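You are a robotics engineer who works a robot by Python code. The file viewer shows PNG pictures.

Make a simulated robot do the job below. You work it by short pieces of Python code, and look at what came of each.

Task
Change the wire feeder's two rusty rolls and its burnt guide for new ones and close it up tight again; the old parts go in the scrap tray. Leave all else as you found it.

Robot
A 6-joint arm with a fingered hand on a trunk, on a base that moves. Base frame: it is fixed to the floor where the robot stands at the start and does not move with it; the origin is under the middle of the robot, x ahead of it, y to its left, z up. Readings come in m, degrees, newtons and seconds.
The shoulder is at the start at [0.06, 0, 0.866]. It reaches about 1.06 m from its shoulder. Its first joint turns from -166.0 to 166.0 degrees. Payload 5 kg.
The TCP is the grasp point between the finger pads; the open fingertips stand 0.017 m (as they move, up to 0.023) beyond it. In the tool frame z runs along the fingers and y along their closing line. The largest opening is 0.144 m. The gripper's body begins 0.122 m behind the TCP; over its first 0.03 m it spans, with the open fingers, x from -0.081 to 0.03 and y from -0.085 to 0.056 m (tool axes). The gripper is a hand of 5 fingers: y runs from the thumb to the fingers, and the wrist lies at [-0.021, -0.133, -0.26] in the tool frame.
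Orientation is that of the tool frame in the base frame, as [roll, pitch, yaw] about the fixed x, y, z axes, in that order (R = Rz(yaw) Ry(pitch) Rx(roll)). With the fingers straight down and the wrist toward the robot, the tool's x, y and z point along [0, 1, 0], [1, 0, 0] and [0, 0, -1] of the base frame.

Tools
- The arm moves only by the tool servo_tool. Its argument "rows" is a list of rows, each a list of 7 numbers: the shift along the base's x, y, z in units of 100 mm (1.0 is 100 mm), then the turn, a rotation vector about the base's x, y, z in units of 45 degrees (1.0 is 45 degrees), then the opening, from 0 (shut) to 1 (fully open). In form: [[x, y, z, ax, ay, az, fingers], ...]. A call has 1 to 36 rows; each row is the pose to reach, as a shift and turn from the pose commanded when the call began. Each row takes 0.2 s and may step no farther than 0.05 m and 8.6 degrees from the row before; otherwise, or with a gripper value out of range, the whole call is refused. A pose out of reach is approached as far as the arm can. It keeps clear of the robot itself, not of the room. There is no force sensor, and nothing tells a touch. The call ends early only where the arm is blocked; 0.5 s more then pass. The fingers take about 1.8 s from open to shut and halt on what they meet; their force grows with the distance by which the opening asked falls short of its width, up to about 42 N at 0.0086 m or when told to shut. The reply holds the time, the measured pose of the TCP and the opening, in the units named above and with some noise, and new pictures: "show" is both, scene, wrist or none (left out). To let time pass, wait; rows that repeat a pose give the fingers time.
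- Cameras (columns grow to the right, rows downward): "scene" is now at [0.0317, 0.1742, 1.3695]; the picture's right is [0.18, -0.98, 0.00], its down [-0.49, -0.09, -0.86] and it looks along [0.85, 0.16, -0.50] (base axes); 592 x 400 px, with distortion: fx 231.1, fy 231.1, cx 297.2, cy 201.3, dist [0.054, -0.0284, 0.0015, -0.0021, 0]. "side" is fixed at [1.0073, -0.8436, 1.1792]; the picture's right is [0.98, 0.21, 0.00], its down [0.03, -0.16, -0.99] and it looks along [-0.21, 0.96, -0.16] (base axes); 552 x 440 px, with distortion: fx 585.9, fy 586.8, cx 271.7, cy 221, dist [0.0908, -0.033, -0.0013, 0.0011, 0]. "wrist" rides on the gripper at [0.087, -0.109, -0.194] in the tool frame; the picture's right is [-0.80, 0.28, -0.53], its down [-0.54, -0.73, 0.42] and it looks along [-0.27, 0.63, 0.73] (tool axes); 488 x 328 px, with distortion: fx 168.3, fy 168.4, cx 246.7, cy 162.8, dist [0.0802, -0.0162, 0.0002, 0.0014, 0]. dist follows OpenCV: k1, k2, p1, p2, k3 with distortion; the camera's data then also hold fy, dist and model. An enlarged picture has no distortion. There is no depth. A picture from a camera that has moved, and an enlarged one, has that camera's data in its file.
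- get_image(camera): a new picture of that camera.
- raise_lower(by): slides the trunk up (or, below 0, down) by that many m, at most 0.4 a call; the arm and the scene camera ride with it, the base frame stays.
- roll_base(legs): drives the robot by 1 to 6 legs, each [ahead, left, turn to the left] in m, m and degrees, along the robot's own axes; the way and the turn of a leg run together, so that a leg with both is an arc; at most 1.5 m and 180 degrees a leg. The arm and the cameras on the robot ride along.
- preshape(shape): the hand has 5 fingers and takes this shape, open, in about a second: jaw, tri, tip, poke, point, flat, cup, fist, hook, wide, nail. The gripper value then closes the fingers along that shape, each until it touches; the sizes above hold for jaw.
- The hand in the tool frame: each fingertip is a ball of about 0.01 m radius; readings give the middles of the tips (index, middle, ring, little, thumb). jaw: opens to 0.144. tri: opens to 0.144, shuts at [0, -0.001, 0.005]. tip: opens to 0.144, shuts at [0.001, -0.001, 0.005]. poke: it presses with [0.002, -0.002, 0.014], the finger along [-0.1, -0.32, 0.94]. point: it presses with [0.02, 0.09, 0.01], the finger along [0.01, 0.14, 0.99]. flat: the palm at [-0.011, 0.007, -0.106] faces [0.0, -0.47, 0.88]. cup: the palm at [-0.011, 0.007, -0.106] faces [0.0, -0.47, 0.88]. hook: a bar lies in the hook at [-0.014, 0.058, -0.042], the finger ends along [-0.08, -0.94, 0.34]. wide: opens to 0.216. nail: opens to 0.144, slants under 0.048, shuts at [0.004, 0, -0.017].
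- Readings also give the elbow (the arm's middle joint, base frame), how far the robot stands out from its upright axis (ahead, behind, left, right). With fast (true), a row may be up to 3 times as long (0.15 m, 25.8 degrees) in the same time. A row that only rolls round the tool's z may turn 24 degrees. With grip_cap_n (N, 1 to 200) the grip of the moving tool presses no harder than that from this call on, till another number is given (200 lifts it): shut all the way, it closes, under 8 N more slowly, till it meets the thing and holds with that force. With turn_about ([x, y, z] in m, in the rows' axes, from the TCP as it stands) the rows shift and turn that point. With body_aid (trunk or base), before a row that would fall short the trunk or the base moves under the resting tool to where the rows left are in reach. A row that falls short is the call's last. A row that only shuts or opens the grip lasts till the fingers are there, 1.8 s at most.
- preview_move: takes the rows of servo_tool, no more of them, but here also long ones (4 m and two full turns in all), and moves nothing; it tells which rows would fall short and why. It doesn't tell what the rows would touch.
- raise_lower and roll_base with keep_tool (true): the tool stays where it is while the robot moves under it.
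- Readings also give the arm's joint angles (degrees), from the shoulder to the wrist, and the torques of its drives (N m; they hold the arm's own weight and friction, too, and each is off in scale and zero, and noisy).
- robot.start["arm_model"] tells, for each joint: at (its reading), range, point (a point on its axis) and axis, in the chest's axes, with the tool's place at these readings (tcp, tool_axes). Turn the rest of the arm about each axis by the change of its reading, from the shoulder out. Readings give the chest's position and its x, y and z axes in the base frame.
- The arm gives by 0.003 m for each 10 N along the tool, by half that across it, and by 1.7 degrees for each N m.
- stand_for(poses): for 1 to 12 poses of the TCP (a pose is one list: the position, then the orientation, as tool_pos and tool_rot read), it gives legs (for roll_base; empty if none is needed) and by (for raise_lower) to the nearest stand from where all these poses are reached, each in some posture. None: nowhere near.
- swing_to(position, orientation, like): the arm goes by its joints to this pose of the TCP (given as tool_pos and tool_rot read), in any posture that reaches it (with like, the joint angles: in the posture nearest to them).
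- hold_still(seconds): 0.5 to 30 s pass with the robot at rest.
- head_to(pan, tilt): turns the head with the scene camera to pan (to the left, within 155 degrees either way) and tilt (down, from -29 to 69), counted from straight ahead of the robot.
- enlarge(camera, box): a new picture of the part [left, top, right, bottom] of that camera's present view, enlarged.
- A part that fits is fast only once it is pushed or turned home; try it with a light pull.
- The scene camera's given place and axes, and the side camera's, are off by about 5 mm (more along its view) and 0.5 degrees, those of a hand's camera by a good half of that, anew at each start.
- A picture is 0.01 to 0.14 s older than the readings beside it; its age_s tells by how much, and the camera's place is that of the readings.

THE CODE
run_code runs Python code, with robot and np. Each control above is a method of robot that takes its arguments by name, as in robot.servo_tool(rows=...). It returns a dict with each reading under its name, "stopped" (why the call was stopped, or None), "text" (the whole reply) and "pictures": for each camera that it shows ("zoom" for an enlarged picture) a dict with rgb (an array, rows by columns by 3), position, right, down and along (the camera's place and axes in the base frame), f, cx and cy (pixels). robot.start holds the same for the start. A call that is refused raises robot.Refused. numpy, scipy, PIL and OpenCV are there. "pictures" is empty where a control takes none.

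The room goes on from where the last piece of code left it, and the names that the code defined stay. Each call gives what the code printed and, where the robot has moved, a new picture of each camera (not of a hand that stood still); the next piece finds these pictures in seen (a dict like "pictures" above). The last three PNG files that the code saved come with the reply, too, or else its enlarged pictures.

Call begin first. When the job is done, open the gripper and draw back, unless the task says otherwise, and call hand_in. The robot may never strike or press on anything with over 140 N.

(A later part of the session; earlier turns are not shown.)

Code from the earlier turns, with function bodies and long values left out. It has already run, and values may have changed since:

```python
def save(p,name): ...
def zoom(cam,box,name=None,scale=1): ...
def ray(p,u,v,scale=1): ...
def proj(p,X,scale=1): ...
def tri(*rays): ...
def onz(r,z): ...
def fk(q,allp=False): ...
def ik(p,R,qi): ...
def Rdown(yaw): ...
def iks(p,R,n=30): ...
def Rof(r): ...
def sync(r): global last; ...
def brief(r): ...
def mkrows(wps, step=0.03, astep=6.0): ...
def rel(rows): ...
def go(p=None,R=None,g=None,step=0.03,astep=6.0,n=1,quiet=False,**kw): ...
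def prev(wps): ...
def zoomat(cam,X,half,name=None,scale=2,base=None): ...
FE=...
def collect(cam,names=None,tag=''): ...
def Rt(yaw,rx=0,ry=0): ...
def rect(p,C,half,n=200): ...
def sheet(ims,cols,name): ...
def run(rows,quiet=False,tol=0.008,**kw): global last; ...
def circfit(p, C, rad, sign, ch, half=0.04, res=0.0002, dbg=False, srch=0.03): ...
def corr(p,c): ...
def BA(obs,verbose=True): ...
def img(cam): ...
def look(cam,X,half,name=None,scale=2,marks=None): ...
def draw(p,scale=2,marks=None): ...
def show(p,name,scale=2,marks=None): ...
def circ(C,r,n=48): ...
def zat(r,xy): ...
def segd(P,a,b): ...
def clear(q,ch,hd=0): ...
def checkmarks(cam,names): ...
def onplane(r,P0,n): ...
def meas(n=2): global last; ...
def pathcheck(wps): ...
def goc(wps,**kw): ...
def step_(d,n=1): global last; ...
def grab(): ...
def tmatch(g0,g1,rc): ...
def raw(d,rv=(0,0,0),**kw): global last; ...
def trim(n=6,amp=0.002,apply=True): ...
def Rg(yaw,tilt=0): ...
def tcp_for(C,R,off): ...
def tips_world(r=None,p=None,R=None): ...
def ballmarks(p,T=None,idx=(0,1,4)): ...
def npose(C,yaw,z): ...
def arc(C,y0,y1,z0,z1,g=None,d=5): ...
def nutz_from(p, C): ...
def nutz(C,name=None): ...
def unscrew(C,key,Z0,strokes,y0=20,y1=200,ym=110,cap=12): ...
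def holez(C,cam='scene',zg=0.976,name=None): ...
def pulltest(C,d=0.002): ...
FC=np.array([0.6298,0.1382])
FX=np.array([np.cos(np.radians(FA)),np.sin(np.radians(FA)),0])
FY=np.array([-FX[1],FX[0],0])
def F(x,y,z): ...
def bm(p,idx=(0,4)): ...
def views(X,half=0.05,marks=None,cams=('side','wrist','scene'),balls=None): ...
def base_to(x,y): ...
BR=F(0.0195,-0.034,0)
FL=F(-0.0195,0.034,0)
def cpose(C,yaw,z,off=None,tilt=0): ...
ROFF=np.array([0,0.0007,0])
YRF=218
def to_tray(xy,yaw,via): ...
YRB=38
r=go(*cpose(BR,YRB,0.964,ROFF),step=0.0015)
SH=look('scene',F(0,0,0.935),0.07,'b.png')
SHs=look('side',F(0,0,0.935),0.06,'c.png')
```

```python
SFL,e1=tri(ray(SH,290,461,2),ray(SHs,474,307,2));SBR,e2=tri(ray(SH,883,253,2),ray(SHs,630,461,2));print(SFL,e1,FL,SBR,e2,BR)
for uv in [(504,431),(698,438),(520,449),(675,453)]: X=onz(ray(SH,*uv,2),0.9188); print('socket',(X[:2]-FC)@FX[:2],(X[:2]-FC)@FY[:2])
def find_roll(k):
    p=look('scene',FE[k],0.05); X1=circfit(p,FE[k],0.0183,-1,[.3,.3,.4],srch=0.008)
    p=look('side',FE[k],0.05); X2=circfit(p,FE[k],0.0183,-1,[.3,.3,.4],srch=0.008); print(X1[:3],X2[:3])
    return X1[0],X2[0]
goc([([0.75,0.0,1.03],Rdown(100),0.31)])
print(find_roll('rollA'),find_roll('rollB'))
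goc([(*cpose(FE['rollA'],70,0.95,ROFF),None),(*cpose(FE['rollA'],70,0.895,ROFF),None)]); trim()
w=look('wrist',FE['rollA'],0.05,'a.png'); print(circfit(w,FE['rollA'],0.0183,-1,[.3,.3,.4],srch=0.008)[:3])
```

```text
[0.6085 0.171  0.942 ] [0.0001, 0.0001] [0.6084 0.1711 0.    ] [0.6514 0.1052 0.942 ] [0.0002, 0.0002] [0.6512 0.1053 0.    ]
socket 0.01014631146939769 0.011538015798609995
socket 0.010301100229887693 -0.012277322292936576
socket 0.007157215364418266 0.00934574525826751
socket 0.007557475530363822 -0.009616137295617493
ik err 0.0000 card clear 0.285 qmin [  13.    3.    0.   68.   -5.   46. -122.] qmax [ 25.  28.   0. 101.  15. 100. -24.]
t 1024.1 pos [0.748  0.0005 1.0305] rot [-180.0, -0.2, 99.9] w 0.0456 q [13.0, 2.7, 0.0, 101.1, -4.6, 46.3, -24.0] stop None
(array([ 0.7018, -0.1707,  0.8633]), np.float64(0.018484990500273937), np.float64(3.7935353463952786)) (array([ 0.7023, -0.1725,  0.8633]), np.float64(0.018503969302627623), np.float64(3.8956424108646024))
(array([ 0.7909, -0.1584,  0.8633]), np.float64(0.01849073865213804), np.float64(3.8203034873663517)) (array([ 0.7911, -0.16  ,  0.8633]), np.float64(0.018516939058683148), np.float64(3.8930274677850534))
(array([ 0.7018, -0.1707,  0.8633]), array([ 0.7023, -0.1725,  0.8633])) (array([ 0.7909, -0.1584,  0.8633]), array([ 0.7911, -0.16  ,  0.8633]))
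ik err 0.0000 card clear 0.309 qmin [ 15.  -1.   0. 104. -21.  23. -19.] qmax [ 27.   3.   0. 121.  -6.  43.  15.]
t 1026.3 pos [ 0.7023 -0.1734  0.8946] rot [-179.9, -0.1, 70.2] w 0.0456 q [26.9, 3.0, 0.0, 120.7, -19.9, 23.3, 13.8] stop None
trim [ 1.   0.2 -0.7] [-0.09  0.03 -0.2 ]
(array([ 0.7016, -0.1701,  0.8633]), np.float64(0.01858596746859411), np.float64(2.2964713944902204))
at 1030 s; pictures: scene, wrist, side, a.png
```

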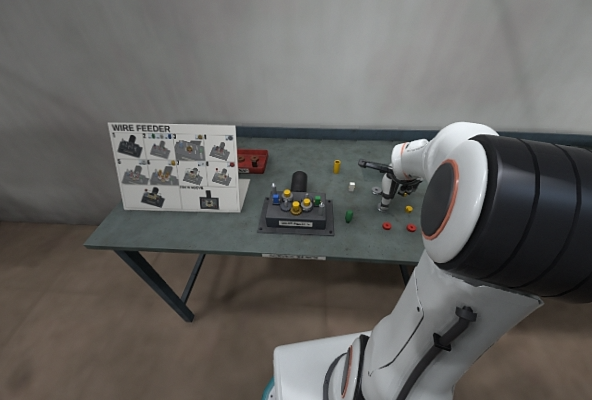

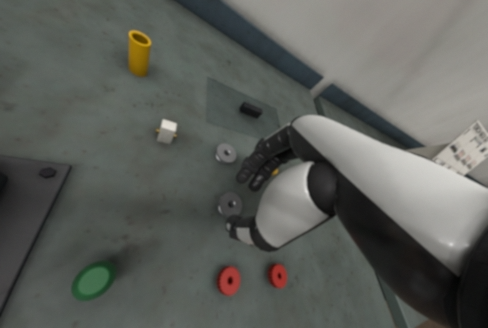

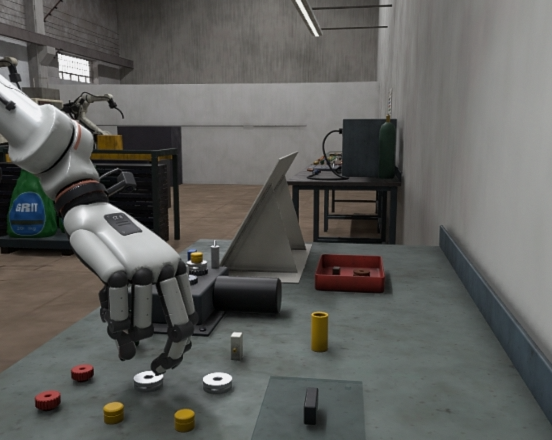

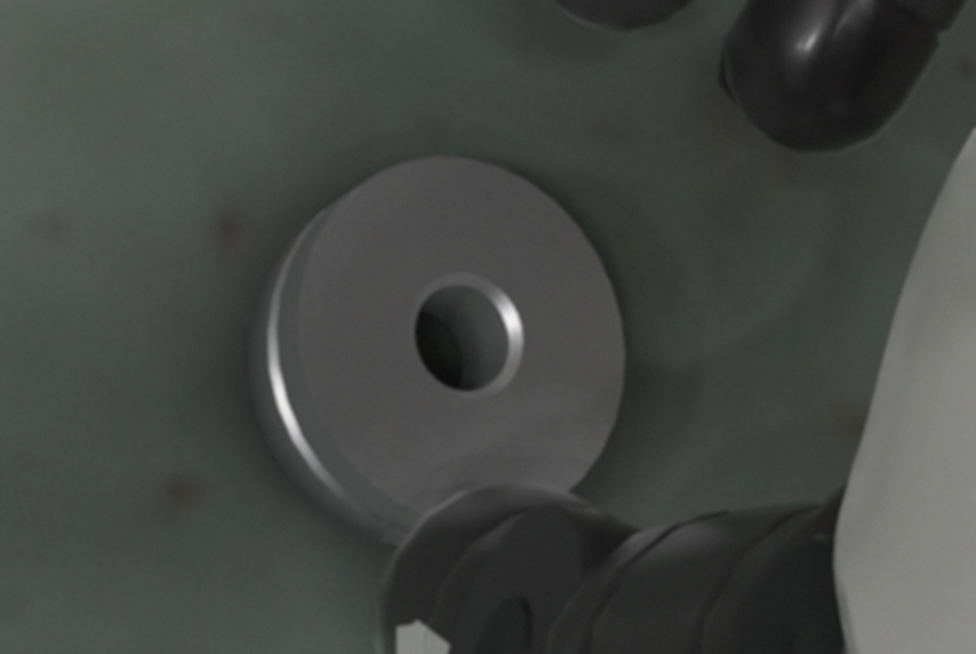

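```python
FE['rollA']=np.array([0.7016,-0.1704,0.8628]);FE['rollB']=np.array([0.7909,-0.1582,0.8628])
r=go(*cpose(FE['rollA'],70,0.870,ROFF),step=0.005); print(r['joint torques'])
r=go(*cpose(FE['rollA'],70,0.8662,ROFF),step=0.001); print(r['joint torques'])
r=go(g=0.0,grip_cap_n=6); r=go(n=3); print(r['fingertips'])
r=go(*cpose(FE['rollA'],70,0.882,ROFF),step=0.003); print(r['fingertips'])
V=views(FE['rollA']+[0,0,0.015],0.05,cams=('side','wrist'))
```

```text
t 1031.8 pos [ 0.6995 -0.1719  0.8693] rot [180.0, 0.0, 69.7] w 0.0456 q [26.5, 4.9, 0.0, 122.6, -23.9, 19.2, 20.6] stop None
[-0.47, -21.11, 0.26, -15.94, -0.32, -1.88, 0.18]
t 1032.8 pos [ 0.702  -0.1701  0.8674] rot [180.0, 0.0, 69.7] w 0.0456 q [26.3, 5.3, 0.0, 122.5, -24.2, 19.2, 21.2] stop None
[-1.04, -19.13, 0.16, -14.73, -0.39, -1.73, 0.16]
t 1034.1 pos [ 0.7019 -0.17    0.8673] rot [180.0, 0.0, 69.7] w 0.0302 q [26.3, 5.3, 0.0, 122.5, -24.2, 19.1, 21.2] stop None
t 1035.2 pos [ 0.7018 -0.17    0.8673] rot [-179.8, 0.0, 69.6] w 0.0301 q [26.3, 5.3, 0.0, 122.5, -24.1, 19.2, 21.1] stop None
[[0.0115, 0.0235, 0.0048], [-0.0118, 0.0237, 0.0057], [-0.0367, -0.0081, -0.0925], [-0.0525, -0.0082, -0.0997], [0.0004, -0.0267, 0.004]]
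t 1036.7 pos [ 0.7014 -0.1699  0.883 ] rot [-180.0, 0.0, 69.6] w 0.0281 q [26.3, 3.8, 0.0, 121.9, -22.9, 21.3, 18.7] stop None
[[0.0115, 0.0235, 0.0048], [-0.0118, 0.0237, 0.0057], [-0.0358, -0.0064, -0.0932], [-0.0525, -0.0082, -0.0997], [0.0001, -0.027, 0.0049]]
at 1037 s; pictures: scene, wrist, side, a.png, b.png
```

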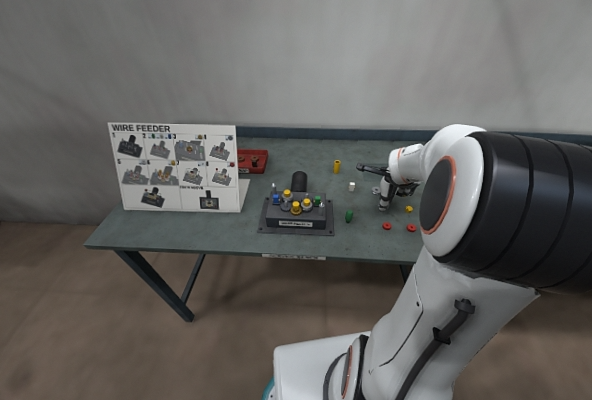

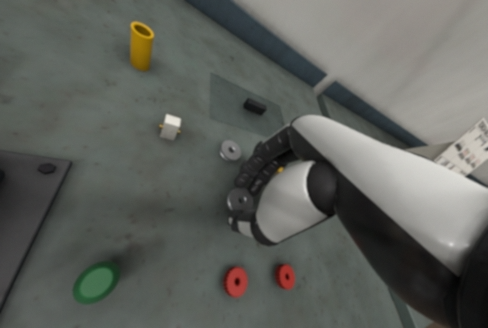

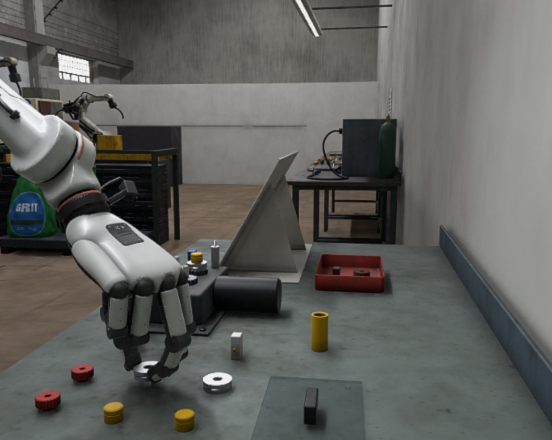

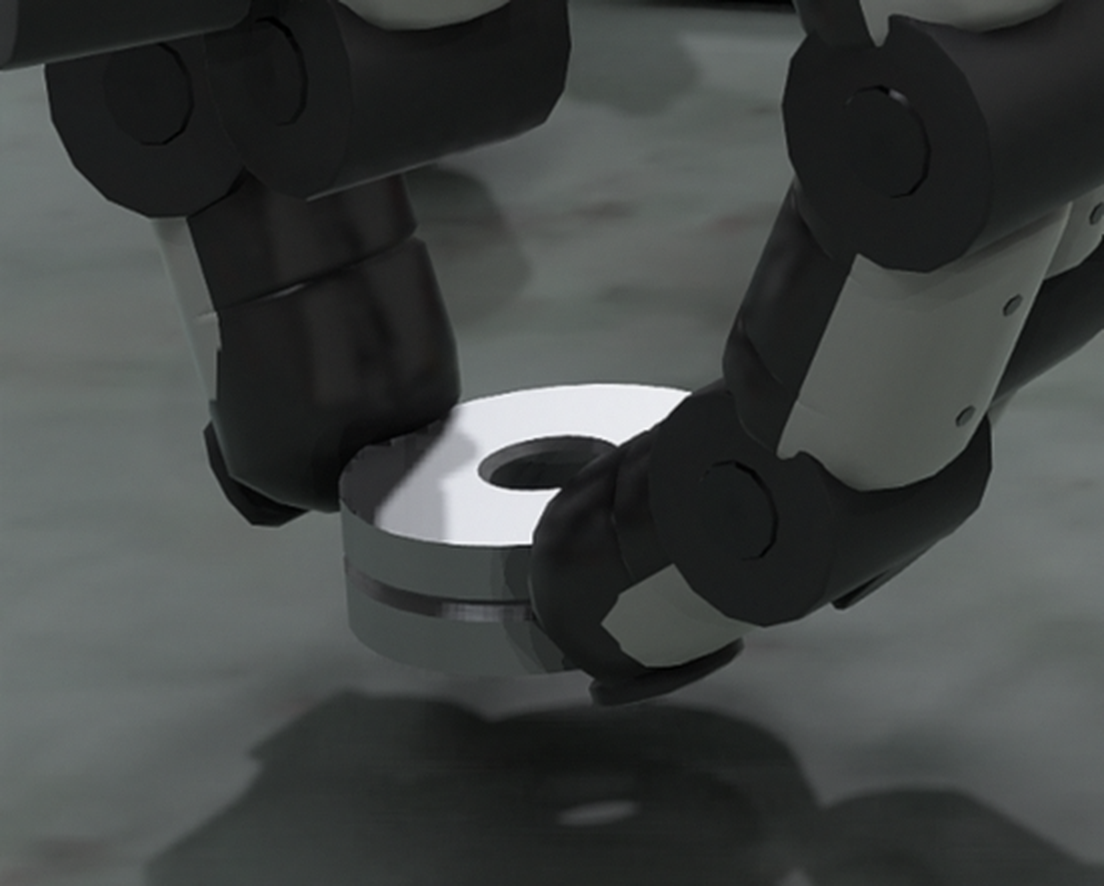

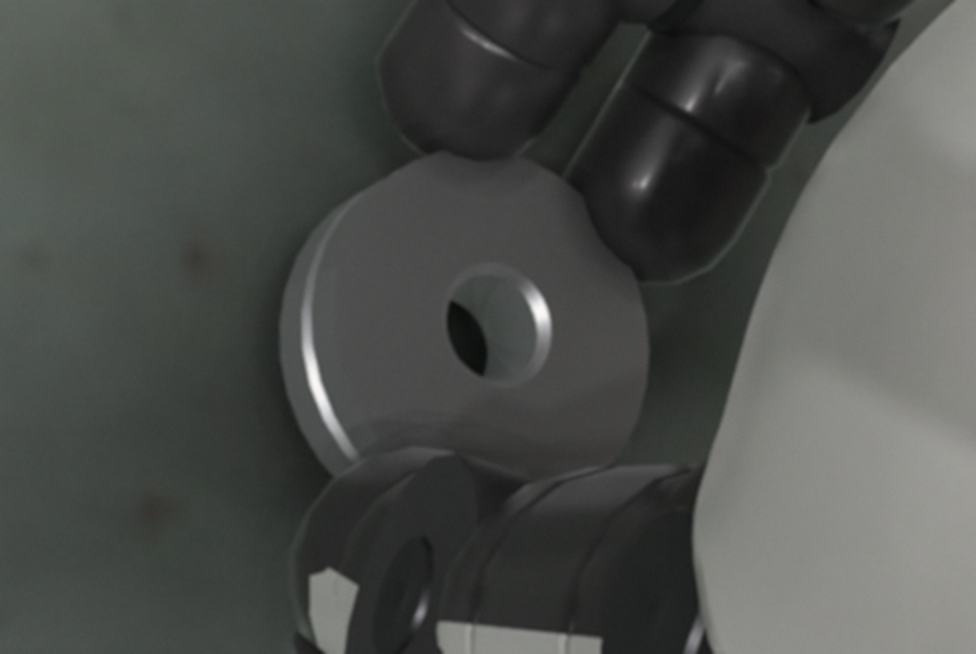

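```python
goc([(*cpose(FE['rollA'],70,1.0,ROFF),None),(*cpose(SBR,YRB,1.0,ROFF),None),(*cpose(SBR,YRB,0.968,ROFF),None)],step=0.018,astep=4)
trim()
go(*cpose(SBR,YRB,0.962,ROFF),step=0.003)
def rollmarks(S,zt): return [circ([*S[:2],zt],0.0185),circ([*S[:2],zt],0.0065),circ([*S[:2],zt-0.012],0.0185)]
V=views([*SBR[:2],0.948],0.045,marks=rollmarks(SBR,0.9575))
```

```text
ik err 0.0000 card clear 0.126 qmin [-19.  -6.   0. 103. -64.  26.   4.] qmax [ 26.   6.   0. 120. -20.  87.  77.]
t 1042.2 pos [0.6519 0.1065 0.9665] rot [-179.9, 0.2, 38.0] w 0.0286 q [-18.2, 6.5, 0.0, 105.8, -63.4, 82.6, 76.6] stop None
trim [-1.2 -0.3 -0.1] [-0.02 -0.1   0.05]
t 1046.6 pos [0.6501 0.1056 0.9627] rot [-179.8, 0.1, 37.9] w 0.0293 q [-18.3, 6.4, 0.0, 106.6, -63.3, 81.9, 77.5] stop None
at 1047 s; pictures: scene, wrist, side, a.png, b.png, c.png
```

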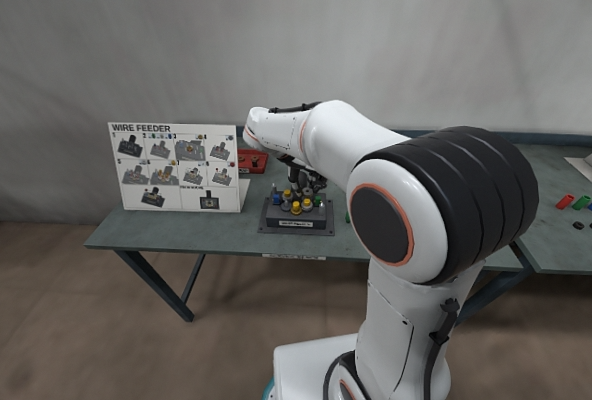

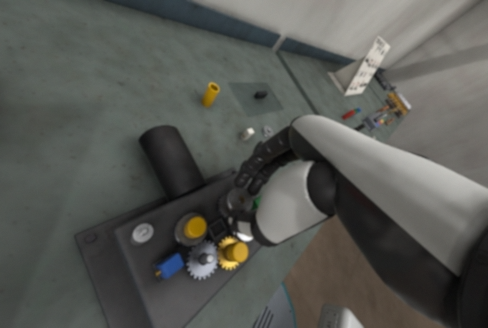

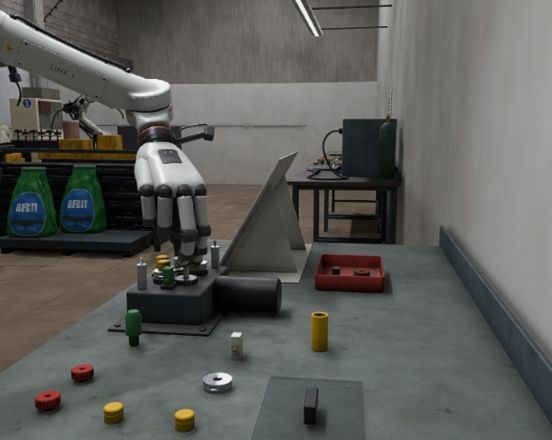

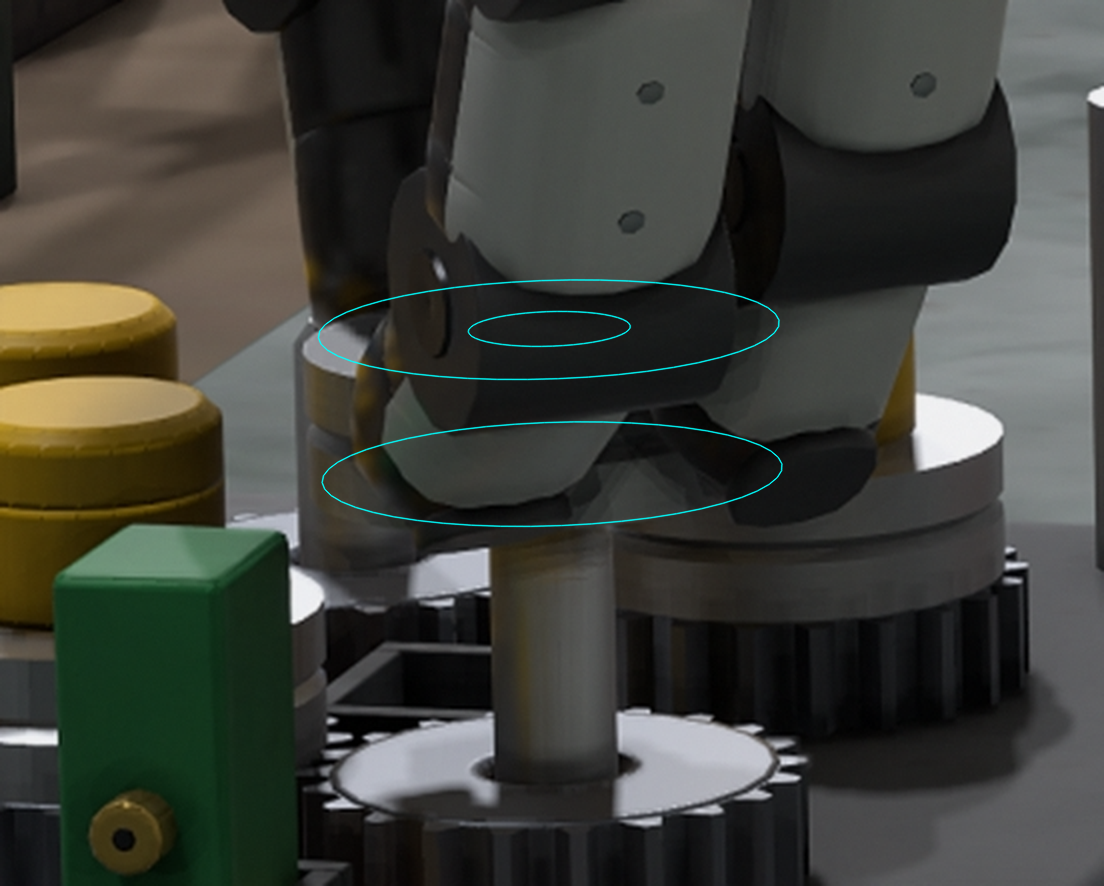

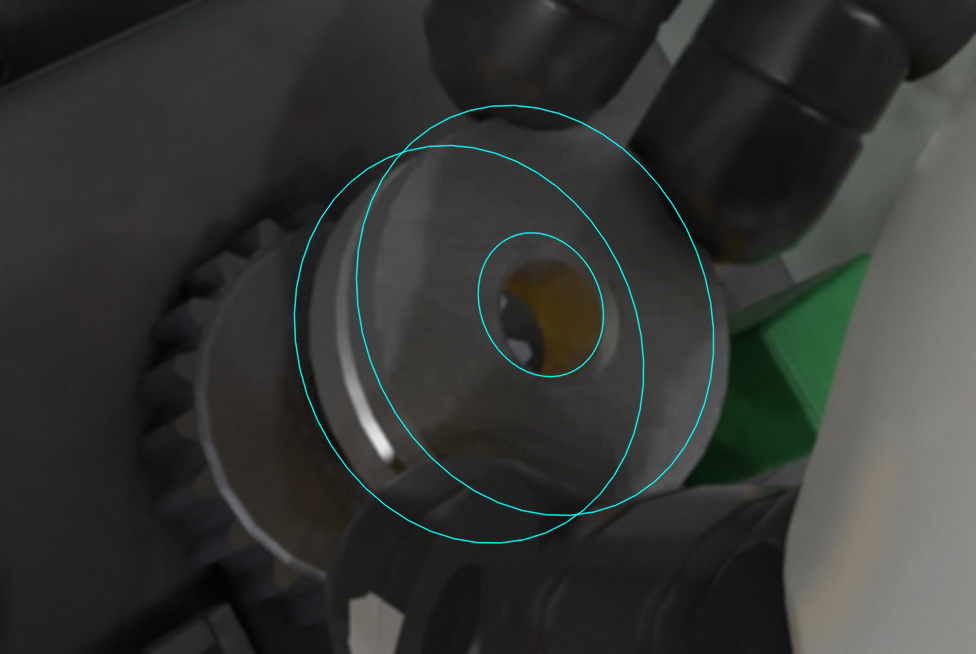

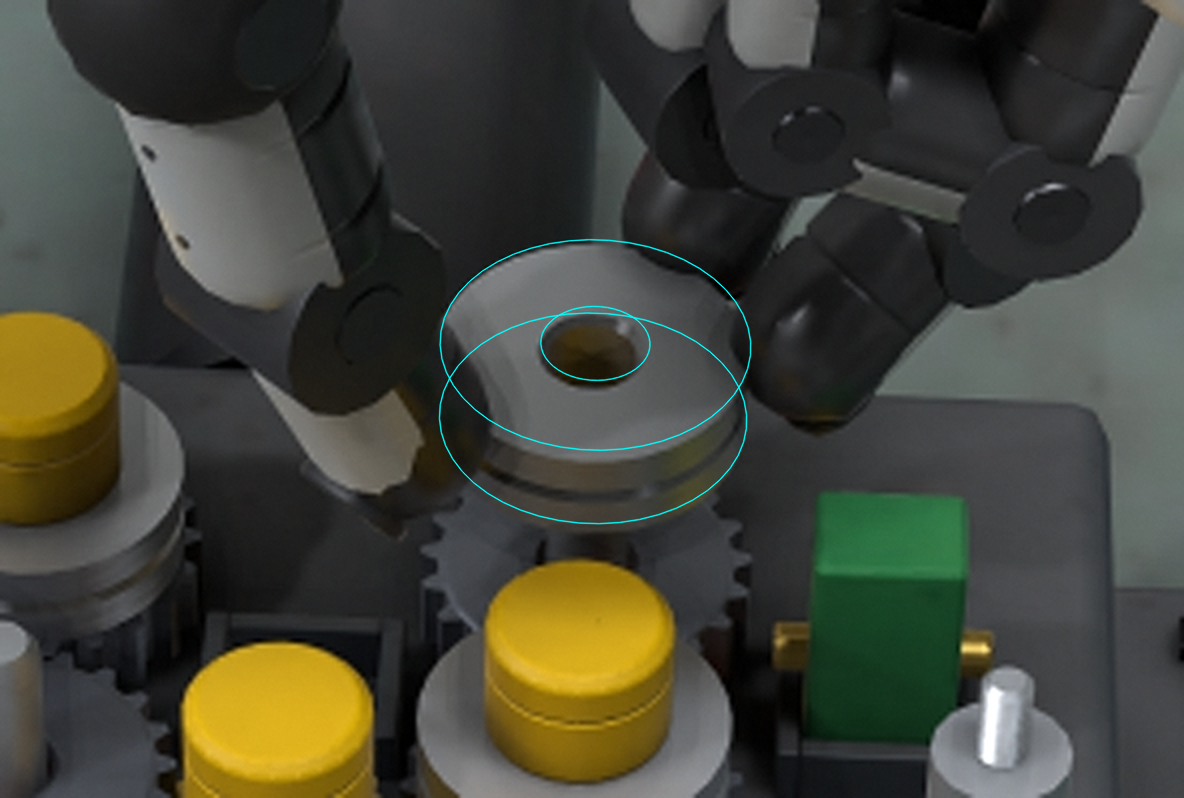

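```python
raw([0.0013,-0.0002,0])
r=go(*cpose(SBR,YRB,0.960,ROFF),step=0.001); print(r['joint torques'])
look('scene',[*SBR[:2],0.948],0.045,'c.png',marks=rollmarks(SBR,0.9555))
r=go(*cpose(SBR,YRB,0.953,ROFF),step=0.001); print(r['joint torques'])
V=views([*SBR[:2],0.945],0.045,marks=rollmarks(SBR,0.9485),cams=('side','scene'))
```

```text
t 1047.8 pos [0.6518 0.1057 0.96  ] rot [-179.8, 0.1, 37.9] w 0.0291 q [-18.1, 6.7, 0.0, 106.6, -63.2, 81.5, 77.7] stop None
[-0.82, -21.33, 0.24, -15.55, -2.52, -0.51, 0.3]
t 1049.7 pos [0.6504 0.1066 0.952 ] rot [-179.9, 0.1, 38.0] w 0.0294 q [-18.2, 7.0, 0.0, 107.2, -63.1, 80.6, 78.7] stop None
[-0.7, -21.23, 0.28, -15.37, -2.55, -0.3, 0.21]
at 1050 s; pictures: scene, wrist, side, c.png, a.png, b.png
```

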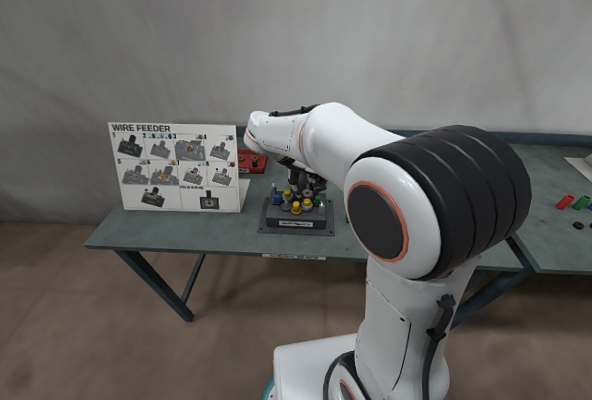

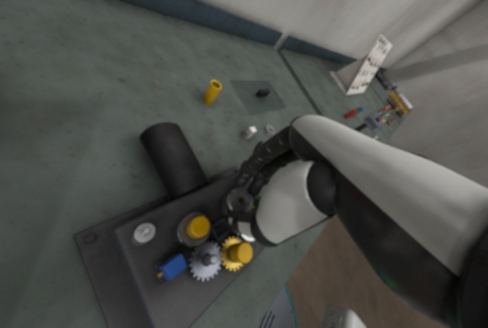

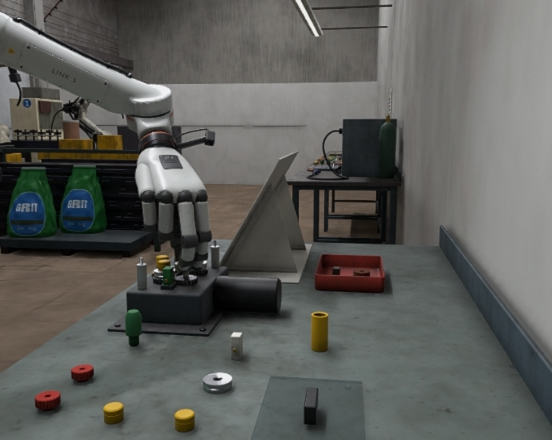

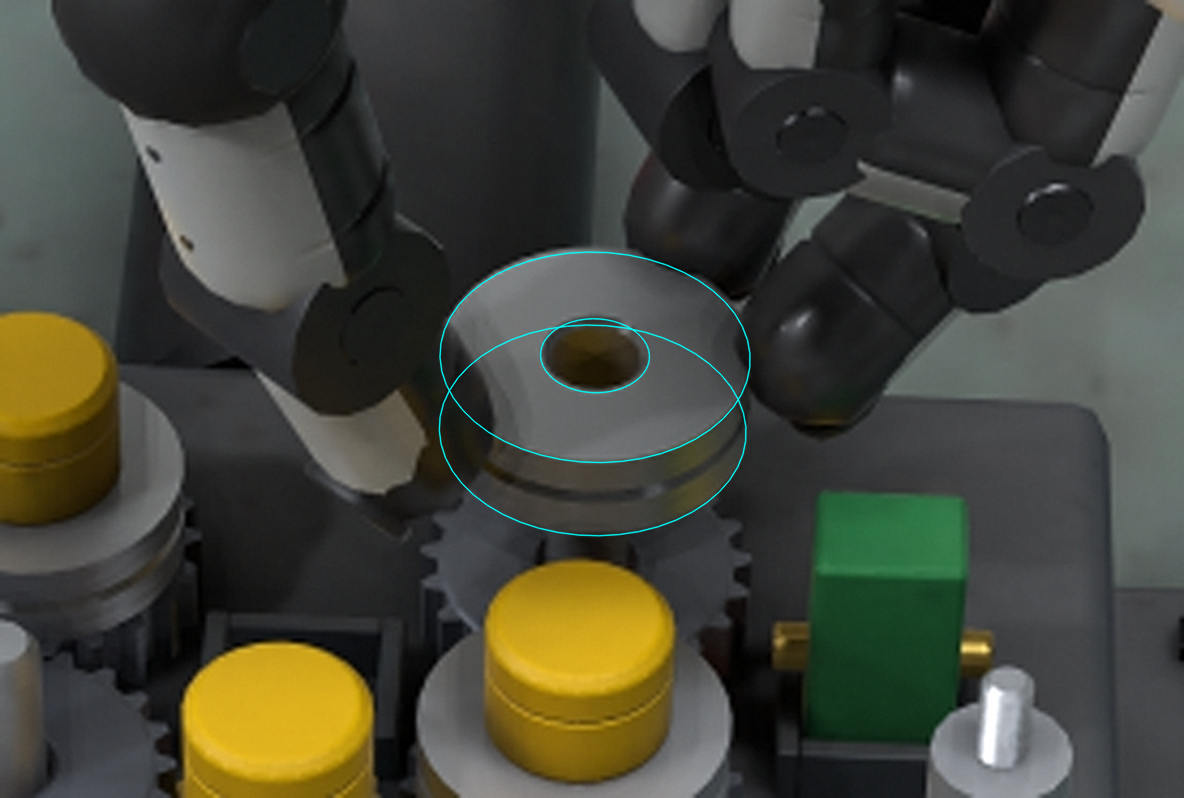

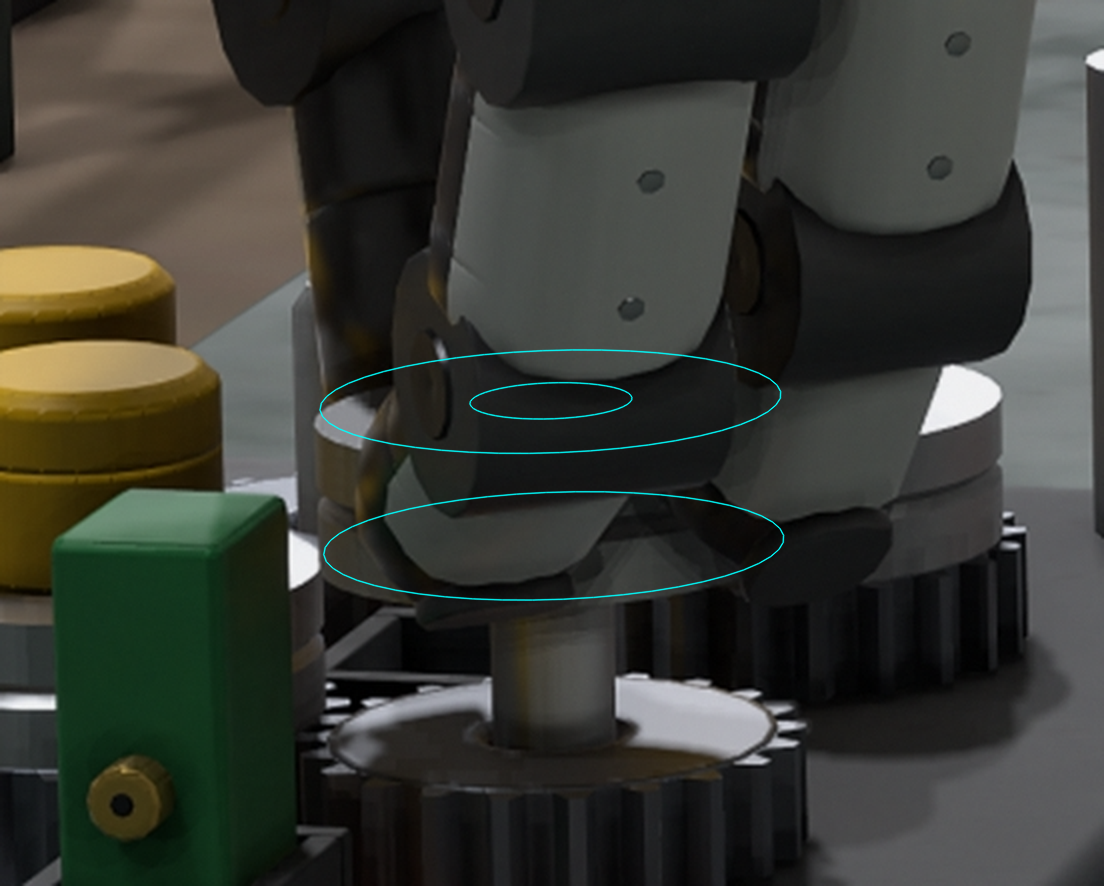

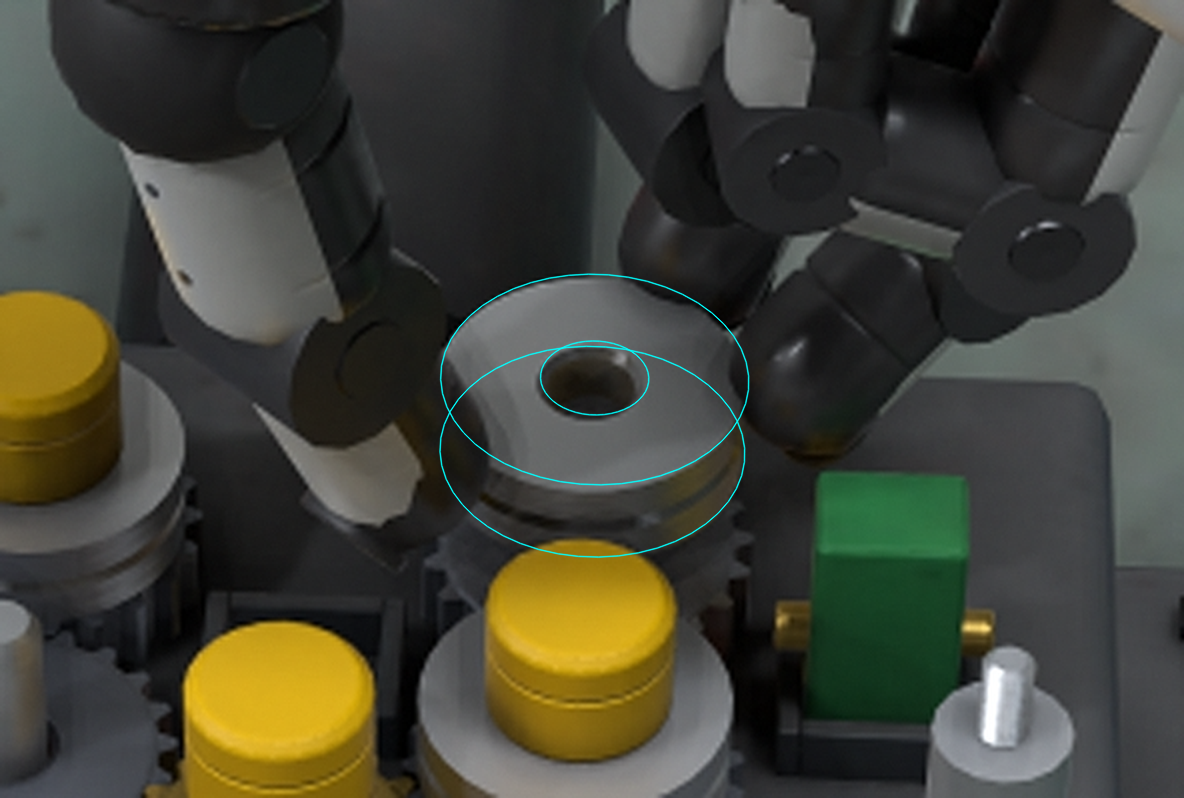

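```python
r=go(*cpose(SBR,YRB,0.9372,ROFF),step=0.0012); print(r['joint torques'])
go(g=0.31,n=3); go(n=1)
go(*cpose(SBR,YRB,1.01,ROFF),step=0.008)
V=views([*SBR[:2],0.935],0.05,marks=rollmarks(SBR,0.933),cams=('side','scene'))
```

```text
t 1052.7 pos [0.6504 0.1044 0.9378] rot [-179.9, 0.1, 37.9] w 0.0311 q [-18.1, 7.8, 0.0, 108.5, -63.0, 78.6, 80.8] stop None
[-0.03, -21.8, 0.35, -14.66, -2.31, -0.2, 0.21]
t 1054.6 pos [0.6518 0.1052 0.9357] rot [-179.9, 0.1, 38.1] w 0.0447 q [-18.1, 7.8, 0.0, 108.6, -63.0, 78.5, 80.9] stop None
t 1055.1 pos [0.6518 0.1052 0.9358] rot [-179.9, 0.1, 37.9] w 0.0447 q [-18.1, 7.8, 0.0, 108.6, -63.0, 78.5, 80.9] stop None
t 1057.6 pos [0.6519 0.1056 1.01  ] rot [-179.9, 0.0, 37.9] w 0.0447 q [-18.1, 4.7, 0.0, 101.7, -64.4, 88.2, 70.5] stop None
at 1058 s; pictures: scene, wrist, side, a.png, b.png
```

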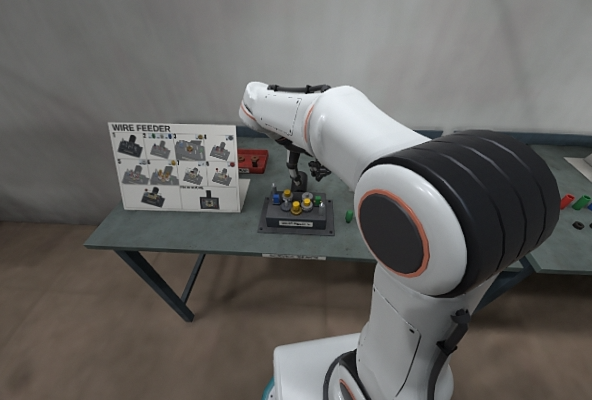

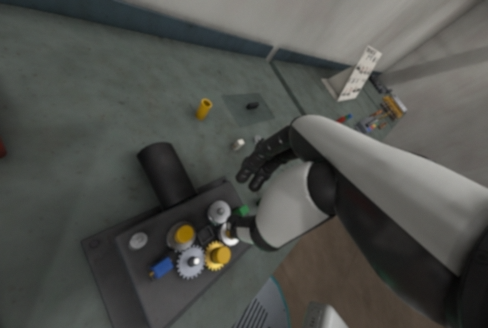

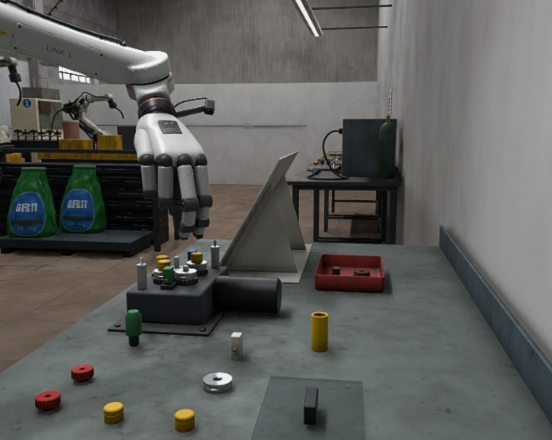

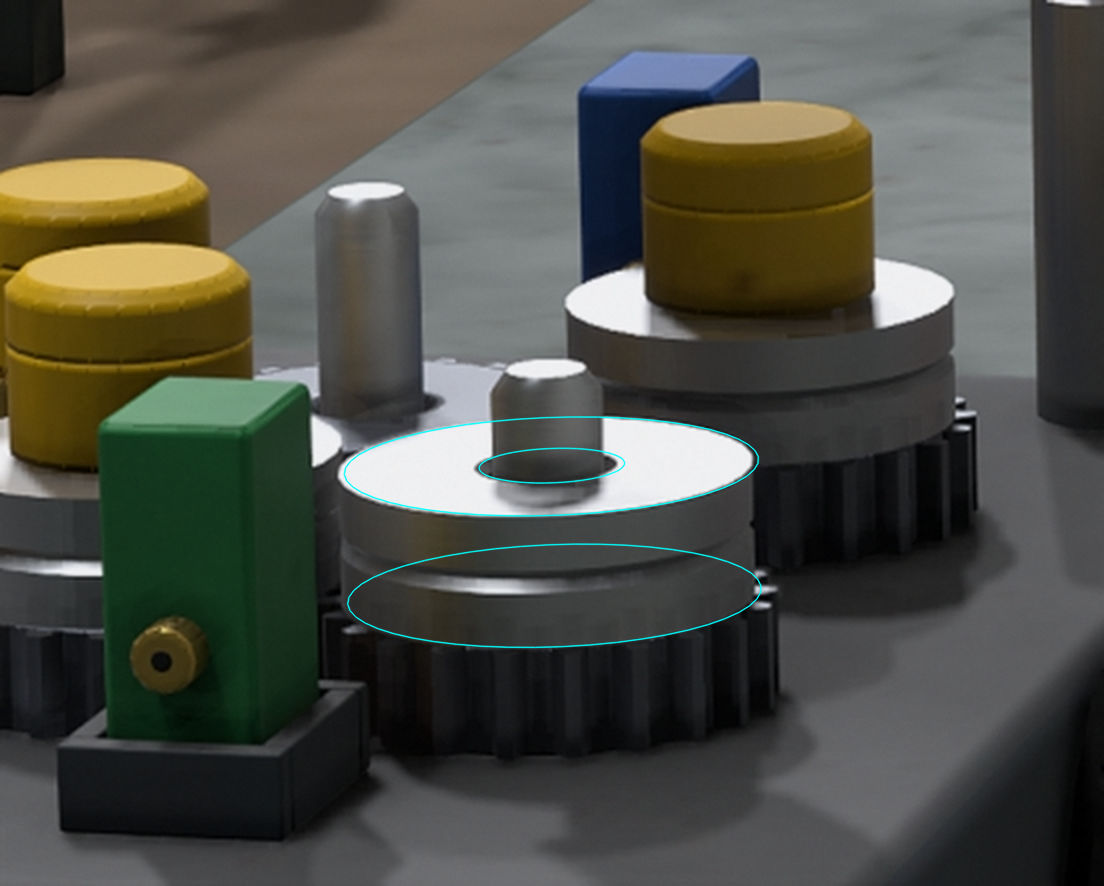

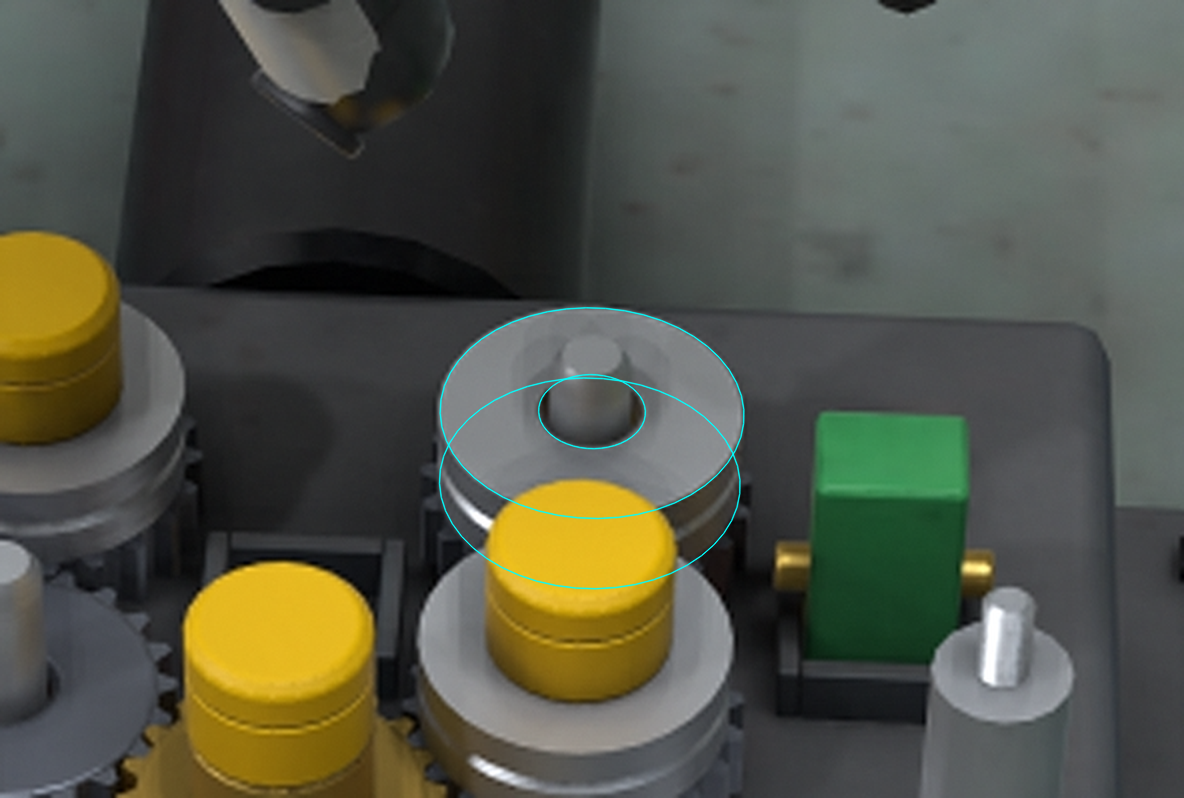

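```python
goc([(*cpose(FE['rollB'],90,1.0,ROFF),None),(*cpose(FE['rollB'],90,0.895,ROFF),None)]); trim()
w=look('wrist',FE['rollB'],0.05); print(circfit(w,FE['rollB'],0.0183,-1,[.3,.3,.4],srch=0.008)[:3])
r=go(*cpose(FE['rollB'],90,0.870,ROFF),step=0.005); print(r['joint torques'])
r=go(*cpose(FE['rollB'],90,0.8662,ROFF),step=0.001); print(r['joint torques'])
r=go(g=0.0,grip_cap_n=6); r=go(n=3); print(r['fingertips'])
r=go(*cpose(FE['rollB'],90,0.882,ROFF),step=0.003); print(r['fingertips'])
V=views(FE['rollB']+[0,0,0.015],0.05,cams=('side','wrist'))
```

```text
ik err 0.0000 card clear 0.160 qmin [-14.  -1.   0.  95. -62.  28. -35.] qmax [ 28.  16.   0. 108.  12.  81.  67.]
t 1061.0 pos [ 0.7914 -0.1601  0.8962] rot [-180.0, -0.2, 89.9] w 0.0449 q [28.4, 16.7, 0.0, 103.3, 11.8, 29.0, -35.4] stop None
trim [-1.1  1.3  0.6] [-0.2  0.1  0.1]
(array([ 0.7897, -0.1581,  0.8628]), np.float64(0.018590957285407706), np.float64(2.7685233054703158))
t 1066.5 pos [ 0.7906 -0.1586  0.871 ] rot [180.0, 0.4, 89.8] w 0.0449 q [28.1, 18.1, 0.0, 105.1, 14.0, 25.0, -35.9] stop None
[-0.91, -26.14, -0.01, -15.77, 0.19, -1.52, 0.26]
t 1067.6 pos [ 0.7902 -0.1583  0.8664] rot [180.0, 0.4, 89.8] w 0.0449 q [28.2, 18.4, 0.0, 105.2, 14.6, 24.6, -36.3] stop None
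[-0.68, -25.85, -0.03, -15.73, 0.19, -1.47, 0.17]
t 1069.1 pos [ 0.7899 -0.1584  0.8664] rot [-179.9, 0.4, 89.8] w 0.03 q [28.2, 18.4, 0.0, 105.2, 14.5, 24.7, -36.2] stop None
t 1070.2 pos [ 0.7899 -0.1584  0.8665] rot [-179.9, 0.4, 89.8] w 0.0291 q [28.2, 18.4, 0.0, 105.2, 14.4, 24.7, -36.2] stop None
[[0.0115, 0.0237, 0.005], [-0.0128, 0.0214, 0.0058], [-0.0355, -0.006, -0.0916], [-0.0516, -0.0073, -0.0992], [0.0008, -0.0274, 0.0038]]
t 1071.9 pos [ 0.7894 -0.1576  0.8823] rot [180.0, 0.4, 89.8] w 0.0291 q [28.1, 17.2, 0.0, 104.6, 12.4, 26.5, -35.0] stop None
[[0.0115, 0.0237, 0.005], [-0.0128, 0.0214, 0.0058], [-0.0365, -0.0062, -0.093], [-0.0527, -0.0087, -0.0995], [0.0008, -0.0274, 0.0038]]
at 1072 s; pictures: scene, wrist, side, a.png, b.png
```

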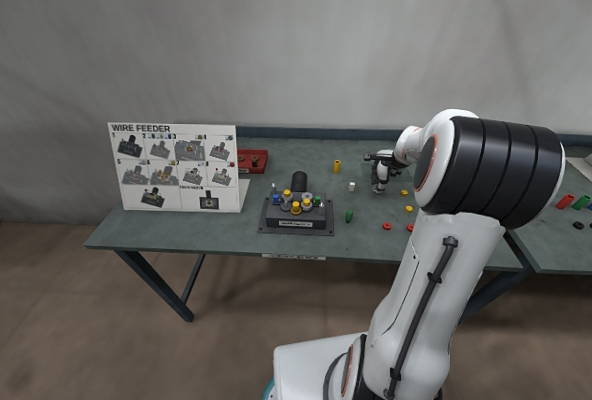

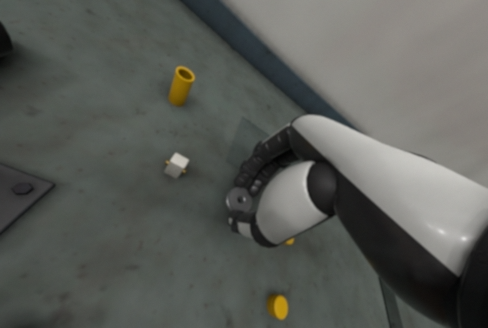

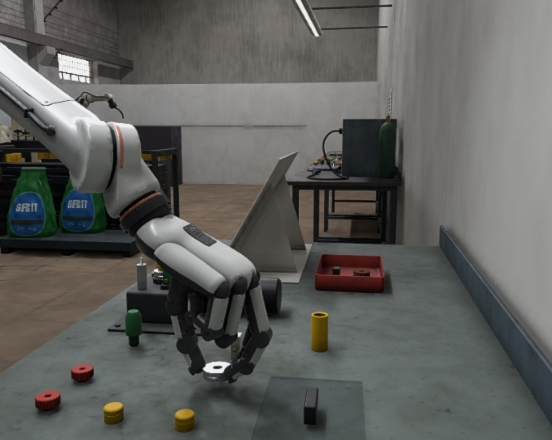

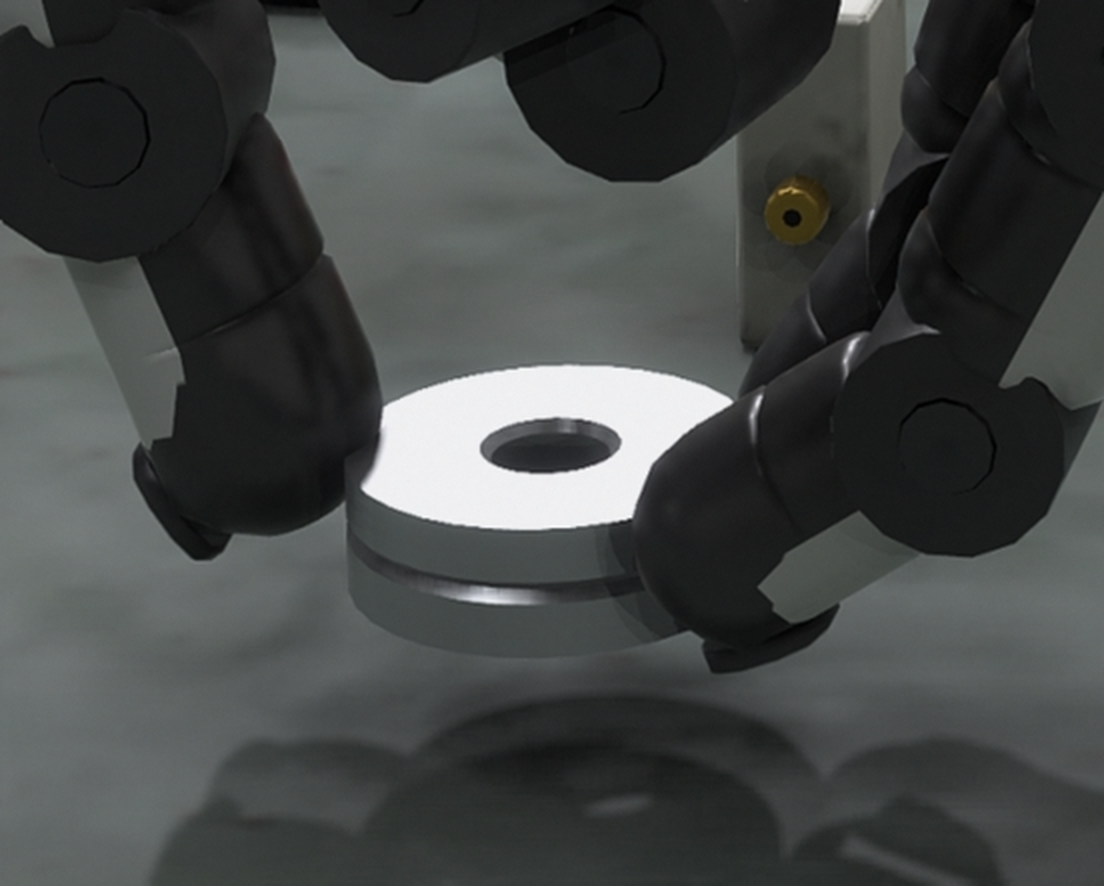

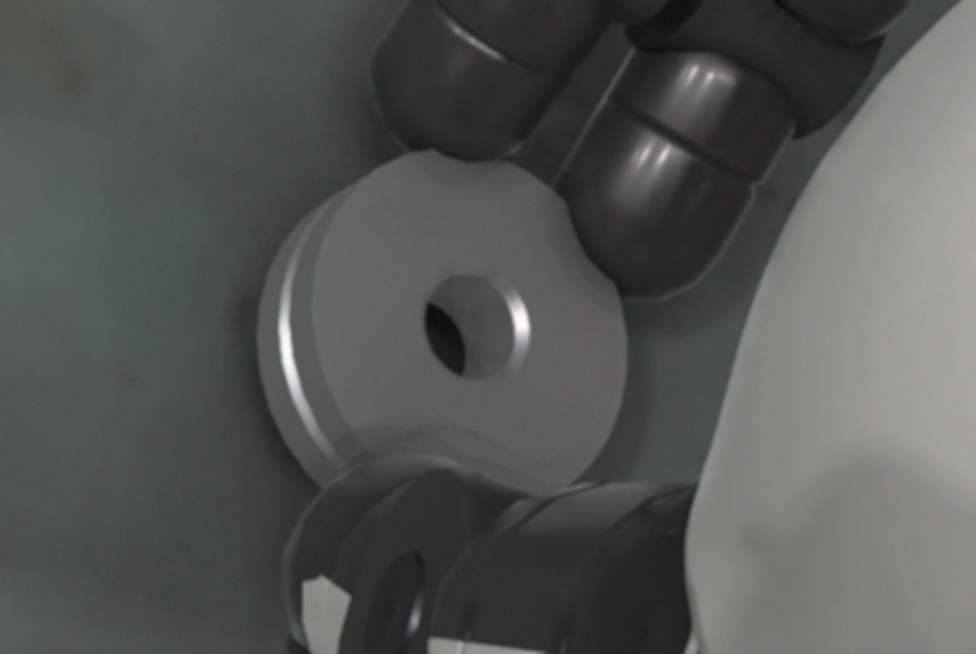

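```python
goc([(*cpose(FE['rollB'],90,1.0,ROFF),None),([0.66,0.03,1.01],Rdown(155),None),(*cpose(SFL,YRF,1.0,ROFF),None),(*cpose(SFL,YRF,0.968,ROFF),None)],step=0.018,astep=4)
trim(4)
go(*cpose(SFL,YRF,0.9615,ROFF),step=0.003)
V=views([*SFL[:2],0.948],0.045,marks=rollmarks(SFL,0.957),cams=('side','scene'))
```

```text
ik err 0.0000 card clear 0.126 qmin [   1.    3.    0.   83.   -4.   31. -154.] qmax [ 28.  21.   0. 103.  19. 113. -32.]
t 1081.9 pos [0.6086 0.1719 0.9699] rot [179.9, 0.3, -142.1] w 0.0293 q [0.8, 20.8, 0.0, 86.8, -1.0, 108.2, -154.0] stop None
trim [ 0.1 -0.8 -0.6] [-0.22  0.12  0.07]
t 1085.6 pos [0.6081 0.1706 0.9617] rot [-179.7, -0.1, -142.1] w 0.0285 q [0.7, 21.2, 0.0, 87.2, -1.0, 107.3, -153.7] stop None
at 1086 s; pictures: scene, wrist, side, a.png, b.png
```

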